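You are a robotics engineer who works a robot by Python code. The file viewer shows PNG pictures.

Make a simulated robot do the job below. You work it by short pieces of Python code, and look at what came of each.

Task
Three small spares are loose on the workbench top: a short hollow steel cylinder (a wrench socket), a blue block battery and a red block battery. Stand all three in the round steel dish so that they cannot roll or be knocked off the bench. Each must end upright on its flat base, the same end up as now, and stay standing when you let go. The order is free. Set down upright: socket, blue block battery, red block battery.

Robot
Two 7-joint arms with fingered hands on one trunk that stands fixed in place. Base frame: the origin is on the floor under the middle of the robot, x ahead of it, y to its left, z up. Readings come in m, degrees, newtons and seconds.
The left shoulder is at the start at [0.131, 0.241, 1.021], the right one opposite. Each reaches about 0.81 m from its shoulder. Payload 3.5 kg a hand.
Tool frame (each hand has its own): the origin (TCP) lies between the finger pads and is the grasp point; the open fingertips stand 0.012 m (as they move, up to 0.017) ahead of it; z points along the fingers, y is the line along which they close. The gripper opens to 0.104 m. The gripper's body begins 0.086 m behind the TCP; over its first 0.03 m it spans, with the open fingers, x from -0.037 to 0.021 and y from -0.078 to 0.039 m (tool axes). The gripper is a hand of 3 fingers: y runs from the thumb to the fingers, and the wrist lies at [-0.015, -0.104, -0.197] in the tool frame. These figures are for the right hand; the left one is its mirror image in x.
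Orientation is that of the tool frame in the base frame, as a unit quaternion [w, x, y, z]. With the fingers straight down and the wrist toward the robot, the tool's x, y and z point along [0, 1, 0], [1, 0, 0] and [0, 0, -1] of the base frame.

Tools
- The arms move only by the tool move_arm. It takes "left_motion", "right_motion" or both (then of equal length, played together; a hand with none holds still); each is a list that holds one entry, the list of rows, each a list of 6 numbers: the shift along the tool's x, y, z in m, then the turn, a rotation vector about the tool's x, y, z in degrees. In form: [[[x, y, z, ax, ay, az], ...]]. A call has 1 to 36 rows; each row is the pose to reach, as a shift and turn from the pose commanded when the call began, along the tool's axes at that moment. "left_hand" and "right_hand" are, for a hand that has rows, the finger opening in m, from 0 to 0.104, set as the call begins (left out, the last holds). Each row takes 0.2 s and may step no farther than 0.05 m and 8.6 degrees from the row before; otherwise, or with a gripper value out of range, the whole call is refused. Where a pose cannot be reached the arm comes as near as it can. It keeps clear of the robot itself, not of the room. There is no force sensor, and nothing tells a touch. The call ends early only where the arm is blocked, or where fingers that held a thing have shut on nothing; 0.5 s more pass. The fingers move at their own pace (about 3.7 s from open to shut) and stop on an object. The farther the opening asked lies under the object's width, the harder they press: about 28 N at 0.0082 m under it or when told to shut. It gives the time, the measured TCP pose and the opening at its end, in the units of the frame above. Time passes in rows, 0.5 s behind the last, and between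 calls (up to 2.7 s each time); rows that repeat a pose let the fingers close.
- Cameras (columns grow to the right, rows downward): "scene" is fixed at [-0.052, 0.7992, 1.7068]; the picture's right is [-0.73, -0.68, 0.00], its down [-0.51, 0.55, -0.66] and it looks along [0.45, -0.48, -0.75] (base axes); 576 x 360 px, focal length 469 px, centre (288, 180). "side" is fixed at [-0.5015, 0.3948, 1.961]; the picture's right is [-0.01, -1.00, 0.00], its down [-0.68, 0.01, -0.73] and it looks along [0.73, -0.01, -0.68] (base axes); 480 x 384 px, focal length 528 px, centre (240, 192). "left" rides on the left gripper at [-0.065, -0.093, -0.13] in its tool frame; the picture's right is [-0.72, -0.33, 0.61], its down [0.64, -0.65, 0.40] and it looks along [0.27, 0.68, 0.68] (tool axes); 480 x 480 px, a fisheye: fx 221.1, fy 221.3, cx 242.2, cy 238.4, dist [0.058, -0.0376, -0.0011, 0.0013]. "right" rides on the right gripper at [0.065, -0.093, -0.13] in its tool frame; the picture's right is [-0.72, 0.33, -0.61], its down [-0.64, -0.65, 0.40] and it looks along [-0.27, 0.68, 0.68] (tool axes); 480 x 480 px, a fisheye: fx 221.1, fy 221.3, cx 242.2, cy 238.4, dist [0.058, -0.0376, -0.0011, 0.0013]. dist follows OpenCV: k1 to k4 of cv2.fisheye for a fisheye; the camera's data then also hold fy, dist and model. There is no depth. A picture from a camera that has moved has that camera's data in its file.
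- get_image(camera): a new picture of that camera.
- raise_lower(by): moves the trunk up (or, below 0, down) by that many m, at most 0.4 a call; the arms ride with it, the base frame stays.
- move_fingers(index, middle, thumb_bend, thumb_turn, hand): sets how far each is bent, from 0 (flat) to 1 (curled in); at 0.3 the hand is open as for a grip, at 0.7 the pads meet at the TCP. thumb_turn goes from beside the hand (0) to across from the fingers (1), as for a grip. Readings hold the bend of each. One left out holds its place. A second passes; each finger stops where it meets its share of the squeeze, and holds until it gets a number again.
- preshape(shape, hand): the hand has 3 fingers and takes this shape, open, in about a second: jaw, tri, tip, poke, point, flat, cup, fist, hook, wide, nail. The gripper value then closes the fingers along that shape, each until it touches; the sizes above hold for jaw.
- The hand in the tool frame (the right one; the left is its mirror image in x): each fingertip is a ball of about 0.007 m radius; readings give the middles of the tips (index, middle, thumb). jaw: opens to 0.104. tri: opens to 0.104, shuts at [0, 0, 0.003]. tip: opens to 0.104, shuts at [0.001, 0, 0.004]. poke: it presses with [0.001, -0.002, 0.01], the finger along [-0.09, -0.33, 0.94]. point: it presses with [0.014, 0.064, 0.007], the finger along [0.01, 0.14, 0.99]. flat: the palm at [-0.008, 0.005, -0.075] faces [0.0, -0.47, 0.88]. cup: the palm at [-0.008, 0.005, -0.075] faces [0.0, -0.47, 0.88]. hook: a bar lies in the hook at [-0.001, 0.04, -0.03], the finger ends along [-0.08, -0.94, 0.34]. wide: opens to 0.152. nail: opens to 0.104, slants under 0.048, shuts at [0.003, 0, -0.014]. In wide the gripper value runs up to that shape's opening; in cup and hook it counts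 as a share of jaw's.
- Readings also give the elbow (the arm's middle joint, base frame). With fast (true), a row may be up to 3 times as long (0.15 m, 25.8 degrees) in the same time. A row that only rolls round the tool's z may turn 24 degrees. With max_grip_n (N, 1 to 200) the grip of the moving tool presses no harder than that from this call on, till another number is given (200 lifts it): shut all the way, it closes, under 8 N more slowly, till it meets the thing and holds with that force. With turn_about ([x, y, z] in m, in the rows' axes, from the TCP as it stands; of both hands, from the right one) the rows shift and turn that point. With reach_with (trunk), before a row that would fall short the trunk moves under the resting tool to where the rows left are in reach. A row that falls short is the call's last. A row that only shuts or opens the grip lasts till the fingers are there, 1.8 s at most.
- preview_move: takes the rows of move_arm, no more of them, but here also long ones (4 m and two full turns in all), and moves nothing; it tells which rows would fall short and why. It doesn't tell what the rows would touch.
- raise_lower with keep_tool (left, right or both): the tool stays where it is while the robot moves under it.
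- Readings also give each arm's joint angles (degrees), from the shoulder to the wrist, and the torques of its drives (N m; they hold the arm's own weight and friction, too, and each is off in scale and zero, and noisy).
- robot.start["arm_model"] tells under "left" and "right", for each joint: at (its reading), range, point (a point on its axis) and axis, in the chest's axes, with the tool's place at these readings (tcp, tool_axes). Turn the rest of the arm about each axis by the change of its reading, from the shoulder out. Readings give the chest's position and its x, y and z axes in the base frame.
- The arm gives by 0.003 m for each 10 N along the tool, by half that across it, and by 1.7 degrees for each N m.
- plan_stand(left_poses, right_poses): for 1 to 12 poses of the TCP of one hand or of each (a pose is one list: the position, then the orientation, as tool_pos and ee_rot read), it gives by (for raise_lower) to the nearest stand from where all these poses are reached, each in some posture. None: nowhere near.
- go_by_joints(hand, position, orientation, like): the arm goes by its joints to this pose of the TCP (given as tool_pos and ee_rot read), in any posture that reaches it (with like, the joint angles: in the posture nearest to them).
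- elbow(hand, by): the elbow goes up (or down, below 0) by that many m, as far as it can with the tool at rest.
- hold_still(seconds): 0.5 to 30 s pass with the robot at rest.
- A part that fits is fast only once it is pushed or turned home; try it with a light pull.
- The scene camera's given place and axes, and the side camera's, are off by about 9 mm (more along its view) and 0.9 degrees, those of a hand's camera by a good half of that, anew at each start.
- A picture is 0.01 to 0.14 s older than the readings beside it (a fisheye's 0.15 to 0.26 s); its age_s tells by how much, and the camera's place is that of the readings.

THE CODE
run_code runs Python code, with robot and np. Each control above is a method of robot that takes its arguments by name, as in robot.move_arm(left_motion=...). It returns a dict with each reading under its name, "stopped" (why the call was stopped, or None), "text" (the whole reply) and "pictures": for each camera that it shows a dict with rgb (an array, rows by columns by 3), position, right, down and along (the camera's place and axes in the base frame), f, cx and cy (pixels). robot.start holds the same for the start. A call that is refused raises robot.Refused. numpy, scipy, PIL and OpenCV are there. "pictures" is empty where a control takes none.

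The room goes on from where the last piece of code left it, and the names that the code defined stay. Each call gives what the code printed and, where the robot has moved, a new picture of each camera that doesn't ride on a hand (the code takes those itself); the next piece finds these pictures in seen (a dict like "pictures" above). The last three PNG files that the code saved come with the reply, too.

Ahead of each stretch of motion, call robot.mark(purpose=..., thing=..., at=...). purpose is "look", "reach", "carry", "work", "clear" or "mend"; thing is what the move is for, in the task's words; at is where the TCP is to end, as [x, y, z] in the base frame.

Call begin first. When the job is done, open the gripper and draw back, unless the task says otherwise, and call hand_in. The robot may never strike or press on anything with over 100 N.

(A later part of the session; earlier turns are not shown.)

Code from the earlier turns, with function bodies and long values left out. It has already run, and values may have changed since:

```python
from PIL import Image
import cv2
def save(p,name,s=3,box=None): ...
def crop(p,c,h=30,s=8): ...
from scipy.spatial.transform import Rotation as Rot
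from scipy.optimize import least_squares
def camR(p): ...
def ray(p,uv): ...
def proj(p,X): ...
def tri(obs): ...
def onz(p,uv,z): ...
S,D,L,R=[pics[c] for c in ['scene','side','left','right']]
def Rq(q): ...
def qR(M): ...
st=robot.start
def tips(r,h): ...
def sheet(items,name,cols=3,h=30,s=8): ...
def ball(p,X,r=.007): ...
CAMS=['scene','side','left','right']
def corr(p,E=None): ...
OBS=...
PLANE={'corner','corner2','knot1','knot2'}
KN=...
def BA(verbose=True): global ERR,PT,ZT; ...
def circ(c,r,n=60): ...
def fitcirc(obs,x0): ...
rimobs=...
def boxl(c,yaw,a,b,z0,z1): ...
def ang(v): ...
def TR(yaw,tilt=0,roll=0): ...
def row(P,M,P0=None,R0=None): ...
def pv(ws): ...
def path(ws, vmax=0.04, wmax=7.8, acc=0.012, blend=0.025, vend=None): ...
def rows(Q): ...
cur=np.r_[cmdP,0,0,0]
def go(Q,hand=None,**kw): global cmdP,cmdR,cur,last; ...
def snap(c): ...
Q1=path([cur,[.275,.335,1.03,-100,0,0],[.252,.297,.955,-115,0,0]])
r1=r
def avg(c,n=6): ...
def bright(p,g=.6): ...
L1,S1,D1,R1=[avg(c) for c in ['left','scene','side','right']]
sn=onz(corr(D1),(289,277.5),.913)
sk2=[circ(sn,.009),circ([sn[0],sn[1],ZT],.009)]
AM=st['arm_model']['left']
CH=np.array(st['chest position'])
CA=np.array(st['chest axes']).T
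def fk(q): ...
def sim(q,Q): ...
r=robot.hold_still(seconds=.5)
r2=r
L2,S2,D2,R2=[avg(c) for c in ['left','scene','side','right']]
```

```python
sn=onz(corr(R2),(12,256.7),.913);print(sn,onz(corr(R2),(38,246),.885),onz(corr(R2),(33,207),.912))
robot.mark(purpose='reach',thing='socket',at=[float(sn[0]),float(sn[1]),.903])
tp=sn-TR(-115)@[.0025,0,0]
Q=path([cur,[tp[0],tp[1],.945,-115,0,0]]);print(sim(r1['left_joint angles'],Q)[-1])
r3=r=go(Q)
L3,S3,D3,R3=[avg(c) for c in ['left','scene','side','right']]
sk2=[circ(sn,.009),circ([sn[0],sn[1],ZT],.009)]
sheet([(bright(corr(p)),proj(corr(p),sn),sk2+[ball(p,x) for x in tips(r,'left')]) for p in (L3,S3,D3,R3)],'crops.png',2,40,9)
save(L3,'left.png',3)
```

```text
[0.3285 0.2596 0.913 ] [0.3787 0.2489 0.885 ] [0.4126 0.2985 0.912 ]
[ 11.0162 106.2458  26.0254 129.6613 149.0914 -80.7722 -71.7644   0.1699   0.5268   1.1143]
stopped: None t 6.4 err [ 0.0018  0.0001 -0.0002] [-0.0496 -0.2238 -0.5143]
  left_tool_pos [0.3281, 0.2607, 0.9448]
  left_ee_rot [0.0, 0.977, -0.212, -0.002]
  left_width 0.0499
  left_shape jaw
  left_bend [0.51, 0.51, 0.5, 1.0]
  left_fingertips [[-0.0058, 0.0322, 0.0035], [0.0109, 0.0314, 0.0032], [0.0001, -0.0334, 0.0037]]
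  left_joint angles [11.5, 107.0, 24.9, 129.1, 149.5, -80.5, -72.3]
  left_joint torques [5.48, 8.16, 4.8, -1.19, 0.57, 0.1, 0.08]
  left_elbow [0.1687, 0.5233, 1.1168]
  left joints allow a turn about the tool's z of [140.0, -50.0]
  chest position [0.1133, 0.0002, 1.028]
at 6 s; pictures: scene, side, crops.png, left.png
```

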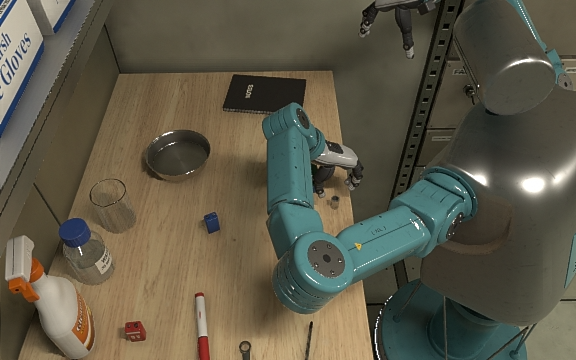

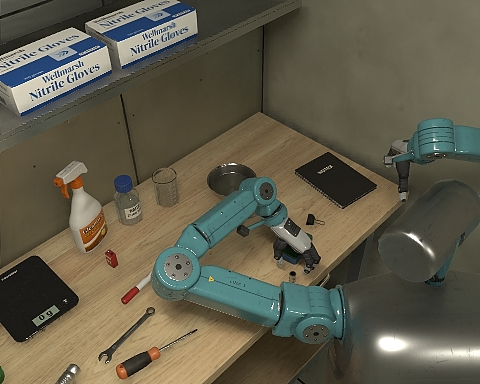

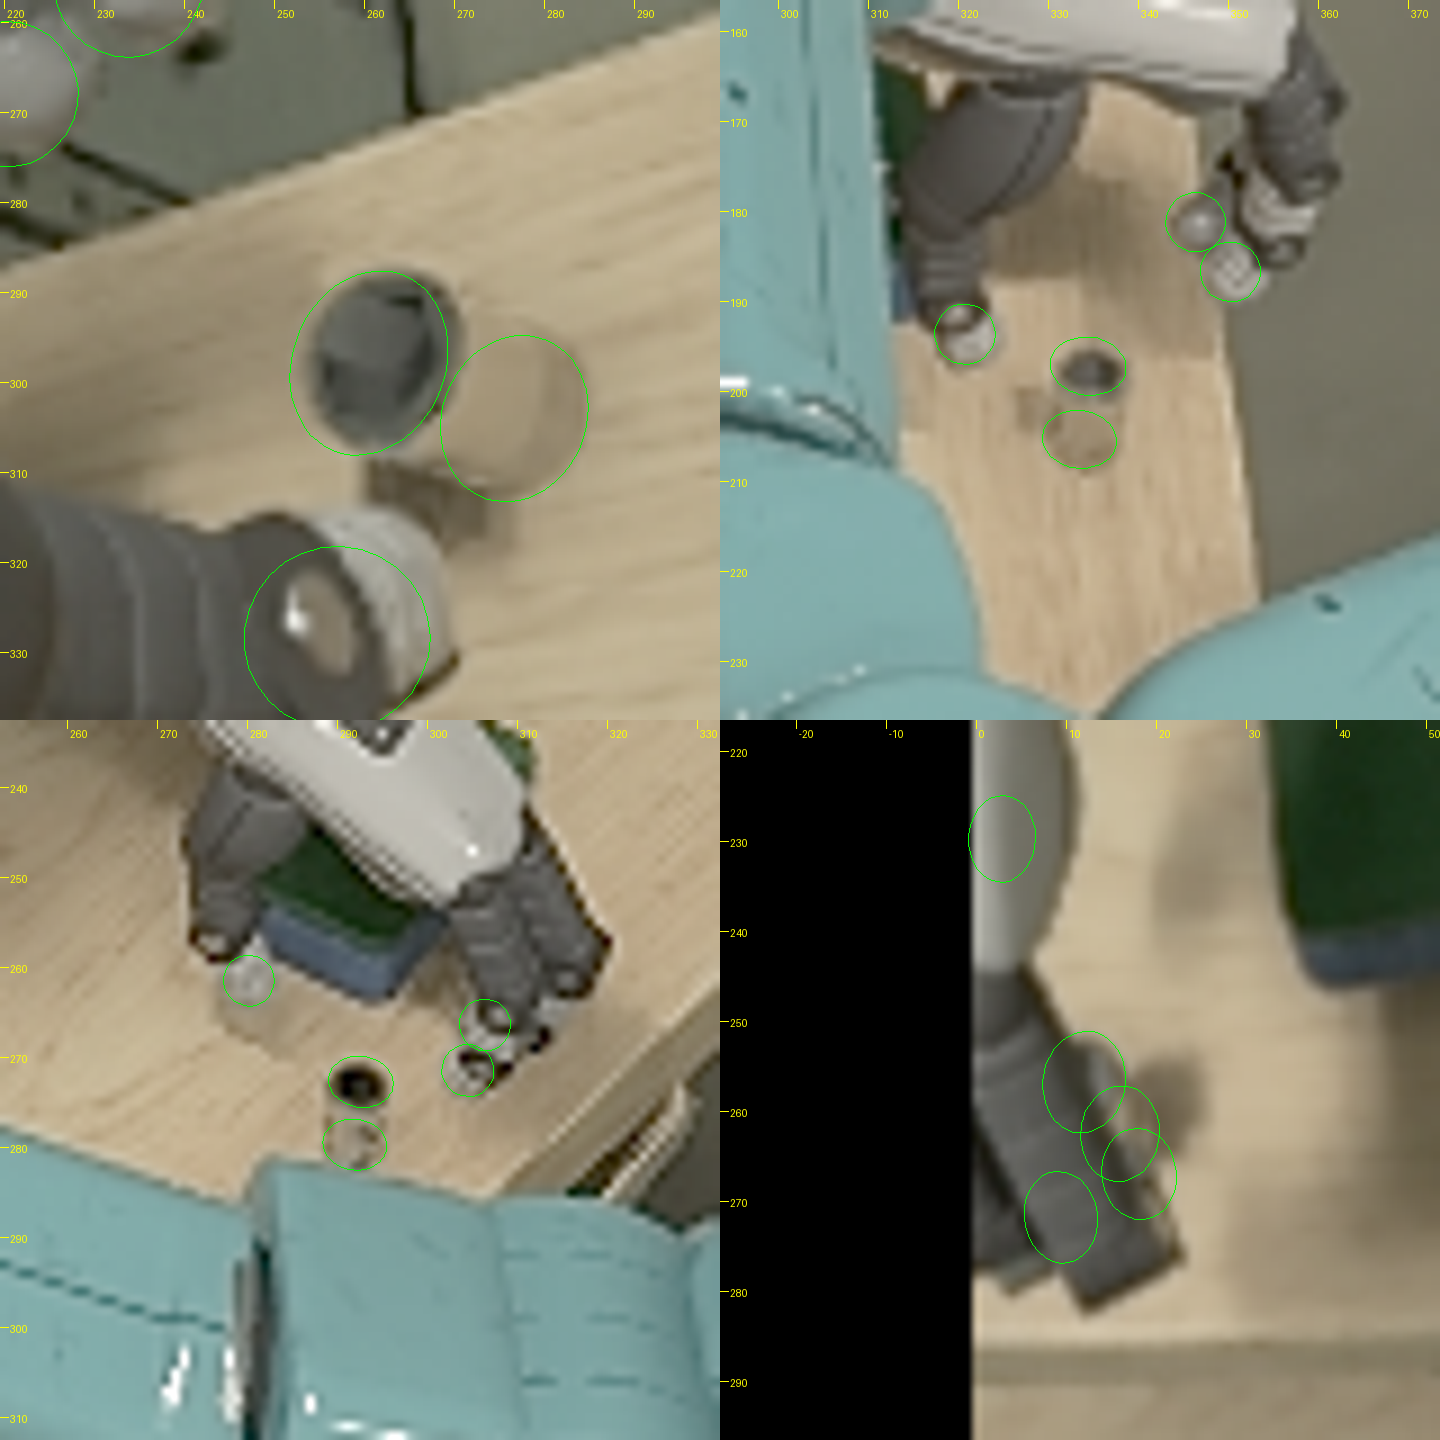

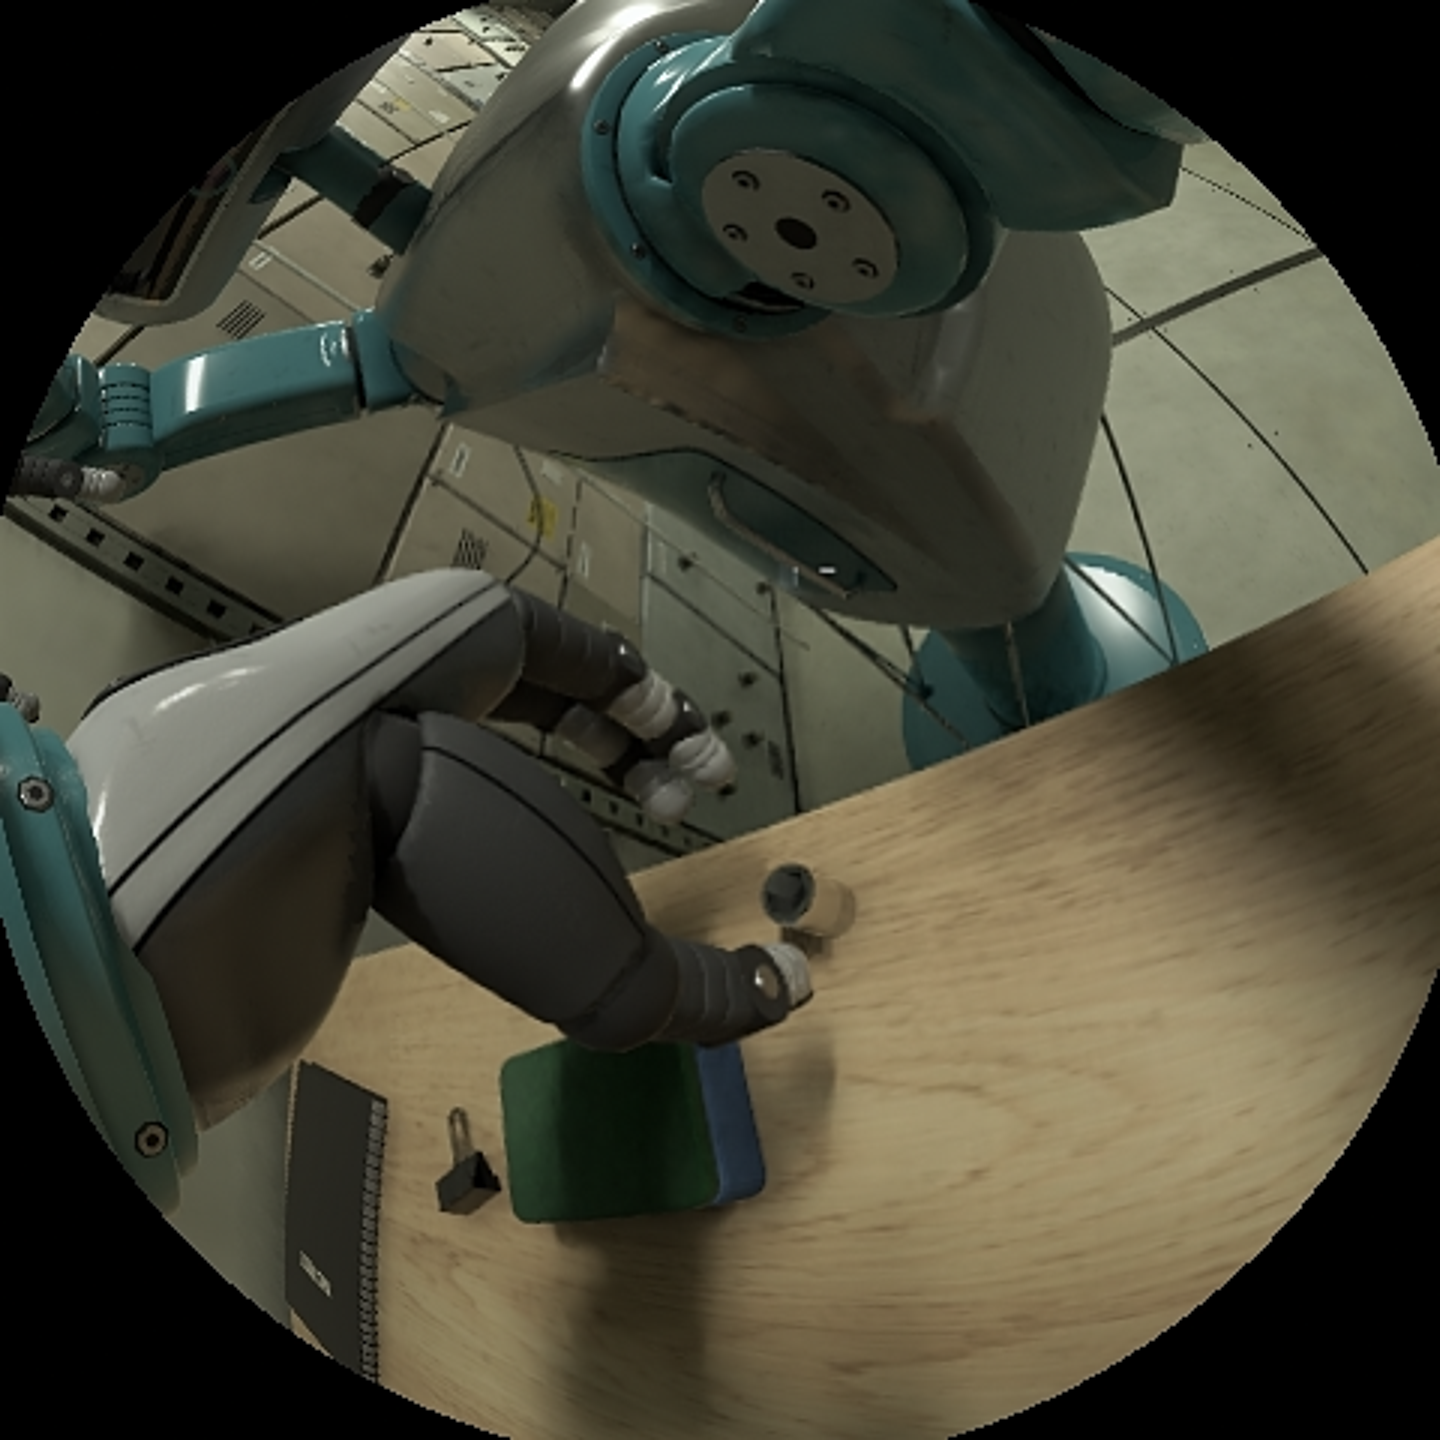

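```python
for p,r_ in [(L,st),(L1,r1),(L2,r2),(L3,r3)]:
    M=Rq(r_['left_ee_rot']);print(M.T@(np.array(p['position'])-r_['left_tool_pos']),(M.T@camR(p)).T.ravel(),proj(corr(p),tips(r_,'left')).ravel())
g=robot.get_image(camera='left');print(g.keys(),g['text'],g['pictures']['left']['position'],L3['position'])
def ortho(p,x0,y0,n,res,z):
    xs=x0+np.arange(n)*res;ys=y0+np.arange(n)*res;X,Y=np.meshgrid(xs,ys)
    uv=proj(corr(p),np.stack([X,Y,0*X+z],-1)).astype(np.float32)
    return cv2.remap(p['rgb'],uv[...,0],uv[...,1],cv2.INTER_CUBIC)
def hp(im,s=6):
    g=np.log(im.astype(np.float32).mean(2)+5);return cv2.GaussianBlur(g,(0,0),1.)-cv2.GaussianBlur(g,(0,0),s)
os_=[ortho(p,.2,.2,450,.0007,ZT) for p in (L,L2,L3)]
Image.fromarray(np.r_[np.hstack(os_),np.hstack([np.dstack([np.clip(128+hp(o)*2000,0,255).astype(np.uint8)]*3) for o in os_])]).save('o.png')
```

```text
[-0.0647 -0.0923 -0.1297] [-0.7182 -0.3258  0.6149  0.6409 -0.6541  0.4019  0.2712  0.6827  0.6785] [227.9864 233.7431 215.2273 244.6629 271.8825 360.6251]
[-0.0654 -0.0949 -0.1297] [-0.7182 -0.3279  0.6138  0.6421 -0.6519  0.4032  0.268   0.6837  0.6788] [233.3678 252.3039 219.822  264.7048 256.1138 324.1667]
[-0.0655 -0.0949 -0.1297] [-0.7184 -0.3272  0.6138  0.6416 -0.6524  0.4034  0.2684  0.6836  0.6787] [233.3223 252.2762 219.7782 264.6619 255.9799 324.141 ]
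[-0.0659 -0.0922 -0.1301] [-0.7178 -0.3301  0.613   0.6437 -0.6504  0.4034  0.2656  0.6841  0.6792] [233.7325 255.5362 220.0942 267.9698 256.9491 328.4264]
dict_keys(['stopped', 'text', 'taken', 'pictures']) taken [0.3068 0.3718 1.0751] [0.3068 0.3718 1.0751]
at 6 s; pictures: o.png
```

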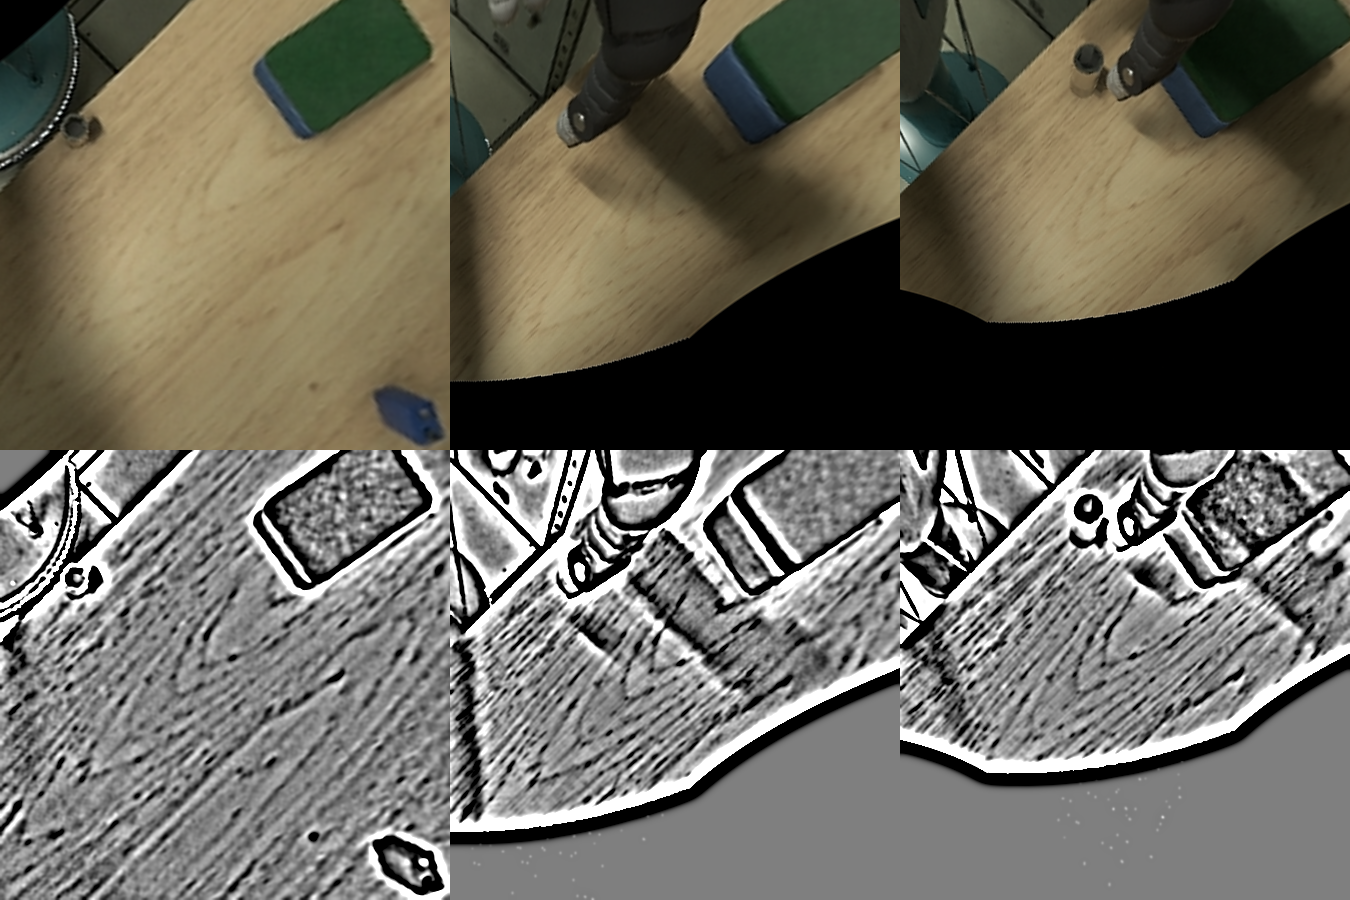

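```python
def camdirs(p,uvs): return np.array([camR(p).T@ray(p,uv)[1] for uv in uvs])
def woodmask(o):
    o=o.astype(float)+1;r,g,b=o[...,0],o[...,1],o[...,2]
    m=(r/g>1.08)&(r/g<1.45)&(g/b>1.15)&(g/b<1.8)&(r>70)
    lg=cv2.GaussianBlur(np.log(o.mean(2)),(0,0),2.5);gy,gx=np.gradient(lg)
    m&=np.hypot(gx,gy)<.015
    return cv2.erode(m.astype(np.uint8),np.ones((9,9)))
MATCH=[]
def match(p,q,res=.001,hw=20,step=30,thr=.62):
    x0,y0,n=.12,-.05,900
    a,b=ortho(p,x0,y0,n,res,ZT),ortho(q,x0,y0,n,res,ZT);m=woodmask(a)&woodmask(b);A,B=hp(a,5),hp(b,5);U,V,dd=[],[],[];sr=6
    for i in range(40,n-40,step):
        for j in range(40,n-40,step):
            X=np.array([x0+j*res,y0+i*res,ZT])
            if not .4<(X[0]+X[1])*.7071<.97 or m[i-hw:i+hw+1,j-hw:j+hw+1].mean()<.99:continue
            c=cv2.matchTemplate(B[i-hw-sr:i+hw+sr+1,j-hw-sr:j+hw+sr+1],A[i-hw:i+hw+1,j-hw:j+hw+1],cv2.TM_CCOEFF_NORMED)
            y,x=np.unravel_index(c.argmax(),c.shape)
            if c.max()<thr or min(x,y)==0 or max(x,y)==2*sr:continue
            g=np.array([c[y,x+1]-c[y,x-1],c[y+1,x]-c[y-1,x]])/2;hxy=(c[y+1,x+1]+c[y-1,x-1]-c[y+1,x-1]-c[y-1,x+1])/4
            H=np.array([[c[y,x+1]+c[y,x-1]-2*c[y,x],hxy],[hxy,c[y+1,x]+c[y-1,x]-2*c[y,x]]]);s=-np.linalg.solve(H,g)
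            if np.abs(s).max()>1.2:continue
            d=(np.array([x,y])-sr+s)*res;U.append(proj(corr(p),X));V.append(proj(corr(q),X+[d[0],d[1],0]));dd.append(d)
    if U:MATCH.append((p,q,camdirs(p,U),camdirs(q,V)));print(p['cam'],q['cam'],len(U),np.mean(dd,0),np.std(dd,0))
for p,q in [(L,L2),(L,L3),(L2,L3),(L,S3),(L,R3),(L,D3),(S3,D3),(R3,L3),(R3,S3),(D,L3)]:match(p,q)
# nominal hand camera in the tool frame
LT=dict(L);LT['position']=np.array([-.065,-.093,-.13]);Mn=Rot.from_matrix([Rq(r_['left_ee_rot']).T@camR(p) for p,r_ in [(L,st),(L2,r2),(L3,r3)]]).mean().as_matrix();LT['right'],LT['down'],LT['along']=Mn.T
ft0=np.array(st['left_fingertips']);ft3=np.array(r3['left_fingertips']);t2,t3=tips(r2,'left'),tips(r3,'left')
KN=[k for k in KN if k[0] is not L]+[(LT,(226.8,233.5),ft0[0],1.2),(LT,(214.3,244.8),ft0[1],1.2),(LT,(273,359),ft0[2],3),(LT,(236,254),ft3[0],1.2),(LT,(222.5,266),ft3[1],1.2),(LT,(259,324.5),ft3[2],2.5),
(S3,(350.8,186.5),t3[0],.7),(S3,(346.8,181),t3[1],.7),(S3,(321,193.5),t3[2],.8),(D3,(280,261.3),t3[2],.7),(S2,(369,212.7),t2[0],.7),(S2,(365,206.5),t2[1],.7),(D2,(267,283),t2[2],.7)]
OBS['sock2']=[(L3,(261.6,297.3)),(S3,(334.5,197.5)),(D3,(292.3,273)),(R2,(12,256.7))]
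HP=[L,L2,L3,R];R1['same']=R2['same']=R3['same']=R;DP={}
def corr(p,E=None,dp=None):
    if p.get('done'):return p
    e=(ERR if E is None else E)[p['cam']];dp=DP if dp is None else dp; q=dict(p); M=camR(p)
    q['position']=np.array(p['position'])+M@e[:3]+dp.get(id(p.get('same',p)),0); M2=M@Rot.from_rotvec(e[3:]).as_matrix()
    q['right'],q['down'],q['along']=M2.T;q['done']=True; return q
def BA(verbose=True):
    global ERR,PT,ZT,DP
    names=list(OBS);o=25+3*len(names)
    x0=np.concatenate([ERR[c] for c in CAMS]+[[ZT]]+[tri([(corr(p),uv) for p,uv in OBS[n]])[0] for n in names]+[np.zeros(3*len(HP))])
    def f(x):
        E={c:x[6*i:6*i+6] for i,c in enumerate(CAMS)}; r=list(x[o:]/.0008); cache={};dp={id(p):x[o+3*i:o+3*i+3] for i,p in enumerate(HP)}
        def C(p):
            if id(p) not in cache: cache[id(p)]=corr(p,E,dp)
            return cache[id(p)]
        for c in CAMS:
            k=1 if c in('scene','side') else .6
            r+=list(E[c][:3]/(np.array([.005,.005,.01])*k))+list(E[c][3:]/np.radians(.55*k))
        for i,n in enumerate(names):
            X=x[25+3*i:28+3*i]
            for p,uv in OBS[n]: r+=list((proj(C(p),X)-uv)/.45)
            if n in PLANE: r.append((X[2]-x[24])/.0005)
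        for p,uv,X,s in KN: r+=list((proj(C(p),X)-uv)/s)
        def pl(p,d):
            p=C(p);d=d@camR(p).T;return p['position'][:2]+d[:,:2]*((x[24]-p['position'][2])/d[:,2:])
        for p,q,a,b in MATCH:r+=list(((pl(p,a)-pl(q,b))/.0008).ravel())
        return np.array(r)
    so=least_squares(f,x0,loss='soft_l1',f_scale=1.5,x_scale=.01); x=so.x
    sd=np.sqrt(np.diag(np.linalg.inv(so.jac.T@so.jac)))
    ERR={c:x[6*i:6*i+6] for i,c in enumerate(CAMS)}; ZT=x[24]; PT={n:x[25+3*i:28+3*i] for i,n in enumerate(names)};DP={id(p):x[o+3*i:o+3*i+3] for i,p in enumerate(HP)}
    print('cost',so.cost,len(so.fun)-len(x),'ZT',ZT,sd[24],x[o:])
    for c in CAMS: print(c,ERR[c][:3],np.degrees(ERR[c][3:]))
    if verbose:
        for i,n in enumerate(names): print(n,PT[n],sd[25+3*i:28+3*i],[np.round(proj(corr(p),PT[n])-uv,1).tolist() for p,uv in OBS[n]])
        print([np.round(proj(corr(p),X)-uv,1).tolist() for p,uv,X,s in KN])
BA()
sn=PT['sock2'];sk2=[circ(sn,.009),circ([sn[0],sn[1],ZT],.009)]
sheet([(bright(corr(p)),proj(corr(p),sn-[0,0,.012]),sk2) for p in (L3,S3,D3,R2)],'crops.png',2,22,14)
```

```text
left left 4 [-0.0023  0.0018] [0.0009 0.0008]
left scene 4 [-0.0004 -0.0002] [0.0003 0.0006]
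left right 40 [ 0.0008 -0.001 ] [0.0005 0.0008]
left side 6 [ 0.0002 -0.0002] [0.001  0.0004]
scene side 1 [0.0012 0.0005] [0. 0.]
right left 4 [-0.0031  0.0018] [0.0011 0.0007]
right scene 6 [-0.0014  0.0002] [0.0003 0.0006]
side left 1 [-0.0039  0.0026] [0. 0.]
cost 37.52974708725556 221 ZT 0.8854189844367043 0.0011850518654914894 [ 0.0005 -0.0002  0.0002 -0.     -0.     -0.     -0.0003  0.0005 -0.0004  0.     -0.0002  0.0002]
scene [ 0.0001 -0.0041  0.019 ] [ 0.0518 -0.5774 -0.4121]
side [ 0.0084  0.0001 -0.0022] [ 0.1811 -0.5865  0.4517]
left [ 0.0055 -0.0022  0.0046] [ 0.1834 -0.3575 -0.2346]
right [ 0.005  -0.     -0.0027] [-0.2794 -0.0967 -0.3585]
corner [1.0865 0.3187 0.8854] [0.0033 0.0018 0.0013] [[0.1, 0.1], [-0.2, -0.3], [0.0, -0.1], [-0.0, 0.2]]
corner2 [ 0.653  -0.1148  0.8854] [0.0021 0.0019 0.0013] [[-0.2, -0.1], [-0.1, 0.2]]
nb1 [0.7447 0.2201 0.8969] [0.0024 0.0012 0.002 ] [[0.1, 0.1], [0.1, 0.0], [-0.1, 0.0], [0.0, -0.0]]
nb2 [0.8318 0.1053 0.8988] [0.0031 0.0016 0.0023] [[-0.0, 0.1], [0.0, 0.0], [-0.0, -0.1], [0.0, -0.0]]
nb3 [ 0.6665 -0.0195  0.8991] [0.0032 0.0019 0.003 ] [[-0.2, 0.2], [-0.1, -0.1], [0.1, 0.0]]
ring [0.2366 0.6098 0.8902] [0.0011 0.001  0.0019] [[0.1, 0.0], [-0.1, -0.1]]
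sd [0.1842 0.4948 0.8917] [0.001  0.001  0.0021] [[-0.1, -0.0], [0.1, -0.0]]
knot1 [0.4193 0.4715 0.8854] [0.0011 0.0009 0.0013] [[-0.0, -0.0], [0.0, 0.0]]
knot2 [0.6483 0.3582 0.8854] [0.0018 0.0012 0.0013] [[0.0, -0.1], [0.0, 0.1]]
pen [0.2613 0.6791 0.895 ] [0.0014 0.0015 0.0022] [[0.1, 0.1], [-0.1, -0.0]]
bt1 [0.4719 0.477  0.9297] [0.0015 0.0009 0.0022] [[0.0, 0.4], [0.7, -0.3], [-0.2, 0.1]]
bt2 [0.4752 0.4902 0.9327] [0.0015 0.0009 0.0021] [[0.1, 0.2], [0.2, 0.1], [-0.3, -0.1]]
rt1 [0.3927 0.7317 0.9313] [0.0014 0.0012 0.0018] [[0.0, -0.0], [-0.1, 0.1], [-0.0, -0.0]]
rt2 [0.3845 0.7224 0.9319] [0.0014 0.0012 0.0018] [[-0.1, -0.2], [-0.0, 0.3], [-0.1, 0.0]]
sock [0.253  0.2959 0.9144] [0.0008 0.0011 0.0026] [[0.2, -0.0], [-0.2, -0.0]]
sock2 [0.3276 0.261  0.9129] [0.0007 0.0008 0.0014] [[-0.0, -0.1], [0.1, 0.2], [0.1, 0.0], [0.1, -0.3]]
[[0.1, -0.3], [0.3, 0.1], [-0.6, 0.1], [0.2, -0.7], [0.0, 0.2], [0.1, -0.2], [0.5, -0.6], [-0.3, -0.4], [1.6, -1.0], [1.1, 0.7], [1.0, 0.2], [-1.7, 0.3], [-0.9, -0.4], [-0.9, -0.1], [-0.8, 1.1], [-0.3, 0.1], [-0.2, 0.1], [-0.0, 0.0], [0.4, 0.2], [0.2, 0.2], [-0.1, 0.3], [0.5, 0.3]]
at 6 s; pictures: crops.png
```

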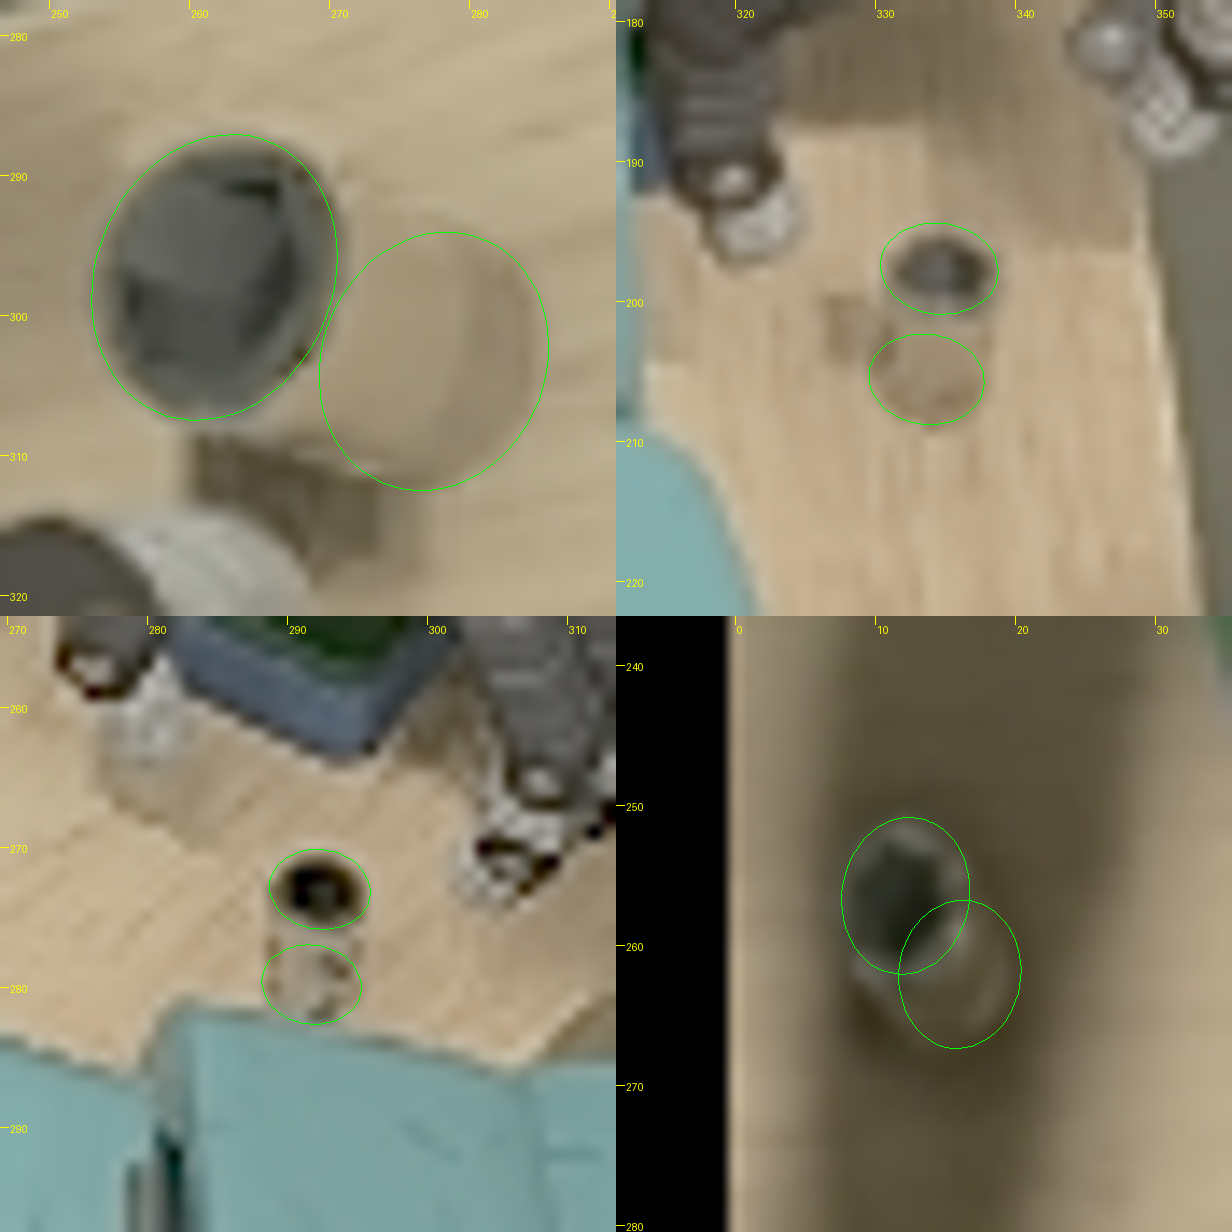

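```python
OFF=np.array([.0012,.0002,0])
tp=np.array([sn[0],sn[1],.9055])-TR(-115)@[.002,0,0]
robot.mark(purpose='reach',thing='socket',at=[float(x) for x in tp])
Q=path([cur,np.r_[tp-OFF,-115,0,0]],acc=.008)
go(Q,.036)
r4=go(np.array([cur]),0.0,max_grip_n=8)
L4,S4,D4=[avg(c) for c in ['left','scene','side']]
sheet([(bright(corr(p)),proj(corr(p),sn-[0,0,.012]),sk2) for p in (L4,S4,D4)]+[(bright(L4),proj(corr(L4),sn-[0,0,.012]))],'crops.png',2,35,10)
```

```text
stopped: None t 7.7 err [ 0.001   0.0009 -0.0014] [-0.0496 -0.2238 -0.5143]
  left_tool_pos [0.3256, 0.2625, 0.9041]
  left_ee_rot [0.0, 0.977, -0.212, -0.002]
  left_width 0.0348
  left_shape jaw
  left_bend [0.57, 0.56, 0.57, 1.0]
  left_fingertips [[-0.0055, 0.024, 0.0035], [0.0111, 0.0254, 0.0035], [0.0005, -0.0236, 0.0026]]
  left_joint angles [9.1, 103.3, 21.2, 132.5, 142.8, -77.1, -72.8]
  left_joint torques [5.43, 8.18, 4.79, -0.67, 0.58, 0.02, 0.09]
  left_elbow [0.1699, 0.5324, 1.097]
  left joints allow a turn about the tool's z of [140.0, -40.0]
  chest position [0.1132, 0.0002, 1.028]
stopped: None t 9.5 err [ 0.0007  0.0009 -0.0011] [-0.0248 -0.1119 -0.5143]
  left_tool_pos [0.3253, 0.2625, 0.9044]
  left_ee_rot [0.0, 0.977, -0.212, -0.001]
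  left_width 0.0085
  left_shape jaw
  left_bend [0.68, 0.67, 0.65, 1.0]
  left_fingertips [[-0.0061, 0.0098, 0.0036], [0.0112, 0.0097, 0.0037], [-0.0002, -0.0153, 0.0026]]
  left_joint angles [9.3, 103.3, 21.2, 132.5, 142.8, -77.2, -72.7]
  left_joint torques [5.04, 8.52, 4.85, -1.0, 0.64, 0.11, 0.04]
  left_elbow [0.1691, 0.531, 1.094]
  left joints allow a turn about the tool's z of [140.0, -40.0]
  chest position [0.1132, 0.0002, 1.028]
at 9 s; pictures: scene, side, crops.png
```

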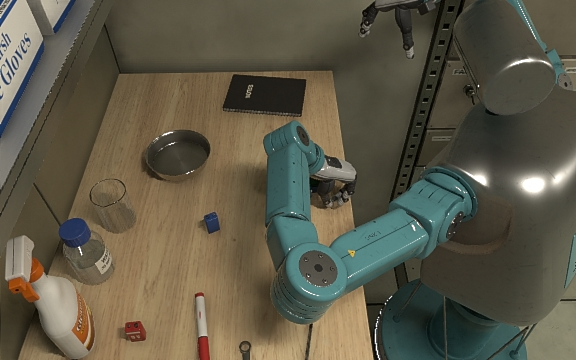

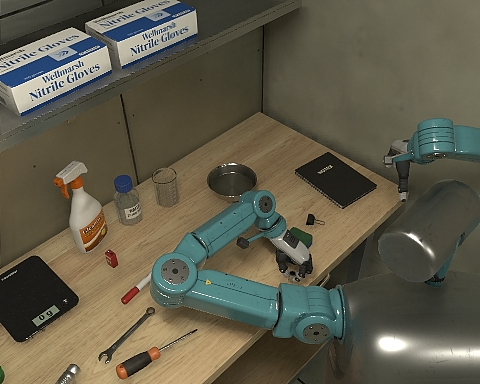

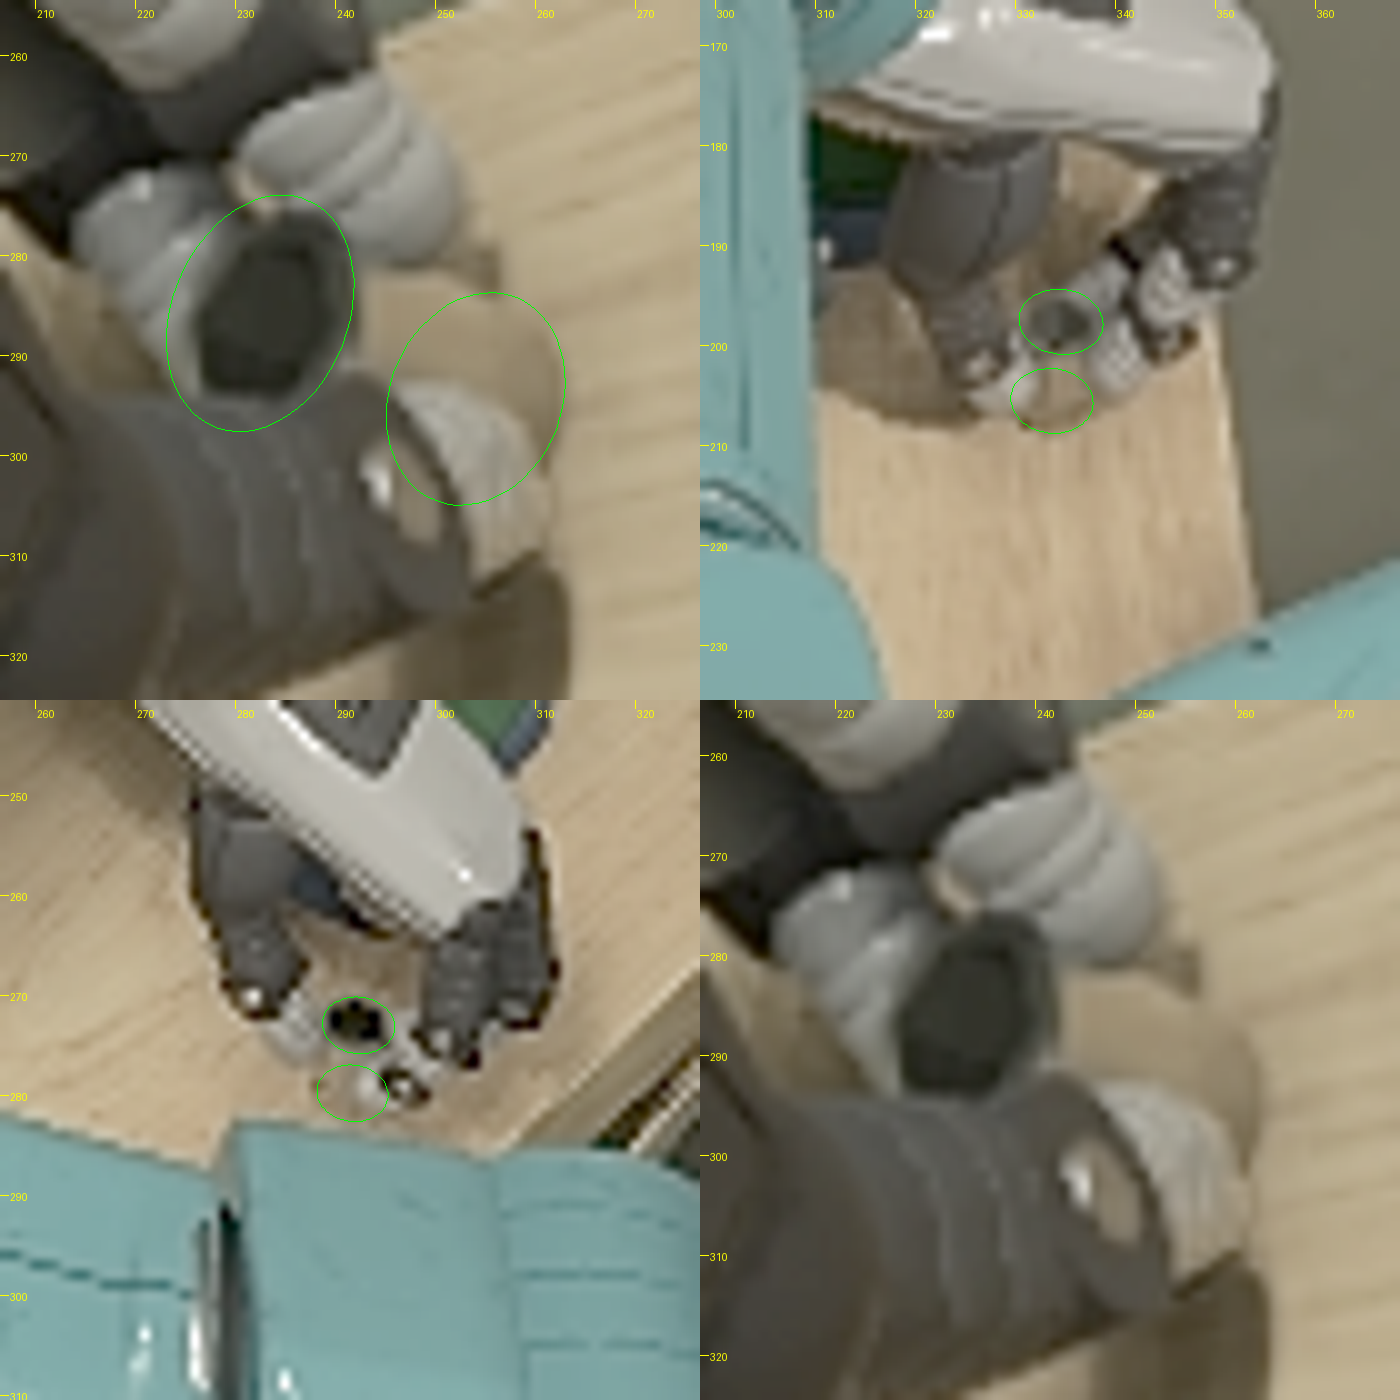

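```python
rim,e=fitcirc(rimobs,[.67,.41,.92,.07]);print(rim,e)
u=np.array([np.cos(np.radians(-30)),np.sin(np.radians(-30)),0]);v=np.array([-u[1],u[0],0])
dc=np.r_[rim[:2],0]
gs=TR(-115).T@(np.r_[sn[:2],ZT]-np.array(r4['left_tool_pos']));print('socket base in tool',gs)
tp=dc-.018*u+[0,0,.888]-TR(-48)@gs
Q=path([cur,np.r_[cur[:2],.975,-115,0,0],np.r_[tp[:2]-[.05,.025],.985,-52,0,0],np.r_[tp[:2]-OFF[:2],.962,-48,0,0]],blend=.018)
print(np.c_[Q,sim(r4['left_joint angles'],Q)][:,[0,1,2,3,9,10,11,13,14,15]])
t=robot.preview_move(left_motion=[rows(Q)])['text'];print(t)
assert 'every row' in t
robot.mark(purpose='carry',thing='socket',at=[float(x) for x in tp])
r5=go(Q)
L5,S5,D5,R5=[avg(c) for c in ['left','scene','side','right']];R5['same']=R
save(L5,'left.png',3)
def held_sock(r_):
    b=np.array(r_['left_tool_pos'])+Rq(r_['left_ee_rot'])@gs;return [circ(b,.009),circ(b+[0,0,.0275],.009)]
sheet([(bright(corr(p)),proj(corr(p),r5['left_tool_pos']),held_sock(r5)) for p in (L5,S5,D5,R5)],'crops.png',2,35,10)
```

```text
[0.6718 0.4149 0.9265 0.0742] 0.0011995584339926557
socket base in tool [0.0028 0.0004 0.019 ]
[[   0.3246    0.2616    0.9119 -115.      132.5731  143.6688  -77.8995    0.1701    0.5317    1.0973]
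 [   0.3246    0.2616    0.929  -115.      131.2877  146.5035  -79.4974    0.169     0.5296    1.1055]
 [   0.3256    0.2621    0.9568 -114.7858  128.5828  150.9135  -82.046     0.1673    0.5253    1.1197]
 [   0.3488    0.2734    0.9758 -109.5449  122.3152  152.0927  -83.2407    0.1685    0.5211    1.1307]
 [   0.3815    0.2893    0.977  -102.1692  116.1243  150.608   -81.7936    0.1736    0.5183    1.136 ]
 [   0.4142    0.3052    0.9782  -94.7936  109.8273  149.9859  -79.7319    0.181     0.5139    1.1435]
 [   0.4469    0.3211    0.9794  -87.418   103.405   150.1109  -77.3184    0.1909    0.508     1.1519]
 [   0.4796    0.3369    0.9805  -80.0424   96.812   150.8462  -74.7782    0.2033    0.5008    1.16  ]
 [   0.5123    0.3528    0.9817  -72.6668   89.9689  152.064   -72.2967    0.2183    0.4924    1.1669]
 [   0.545     0.3687    0.9829  -65.2912   82.7485  153.6582  -70.0375    0.2356    0.4827    1.172 ]
 [   0.5777    0.3846    0.9841  -57.9156   74.9482  155.5488  -68.1726    0.2554    0.4715    1.1747]
 [   0.6102    0.4006    0.9808  -51.8282   65.8687  157.905   -67.3901    0.2798    0.459     1.1715]
 [   0.6334    0.4124    0.9711  -49.5819   57.4778  160.2224  -68.3842    0.3025    0.449     1.1612]
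 [   0.6474    0.4195    0.9645  -48.4293   51.3874  161.8395  -69.6269    0.3177    0.4417    1.1523]
 [   0.6527    0.4222    0.962   -48.       48.8419  162.4871  -70.2454    0.3237    0.4385    1.1484]]
every row is in reach
left fingertips at the last pose, as now bent (base frame): [[0.656, 0.412, 0.958], [0.668, 0.423, 0.958], [0.644, 0.435, 0.959]]
stopped: None t 13.0 err [0.0018 0.0006 0.0005] [ 0.148  -0.0659 -0.1984]
  left_tool_pos [0.6545, 0.4228, 0.9625]
  left_ee_rot [-0.001, 0.933, 0.36, -0.001]
  left_width 0.0103
  left_shape jaw
  left_bend [0.69, 0.67, 0.64, 1.0]
  left_fingertips [[-0.0064, 0.0087, 0.0045], [0.0101, 0.0109, 0.004], [-0.0002, -0.0153, 0.0026]]
  left_joint angles [-40.6, 131.2, 54.9, 47.2, 142.2, -74.9, -56.9]
  left_joint torques [12.19, 5.8, 4.66, -1.55, 0.65, 0.27, -0.03]
  left_elbow [0.3235, 0.452, 1.1188]
  left joints allow a turn about the tool's z of [10.0, -140.0]
  chest position [0.1131, 0.0, 1.0284]
at 13 s; pictures: scene, side, left.png, crops.png
```

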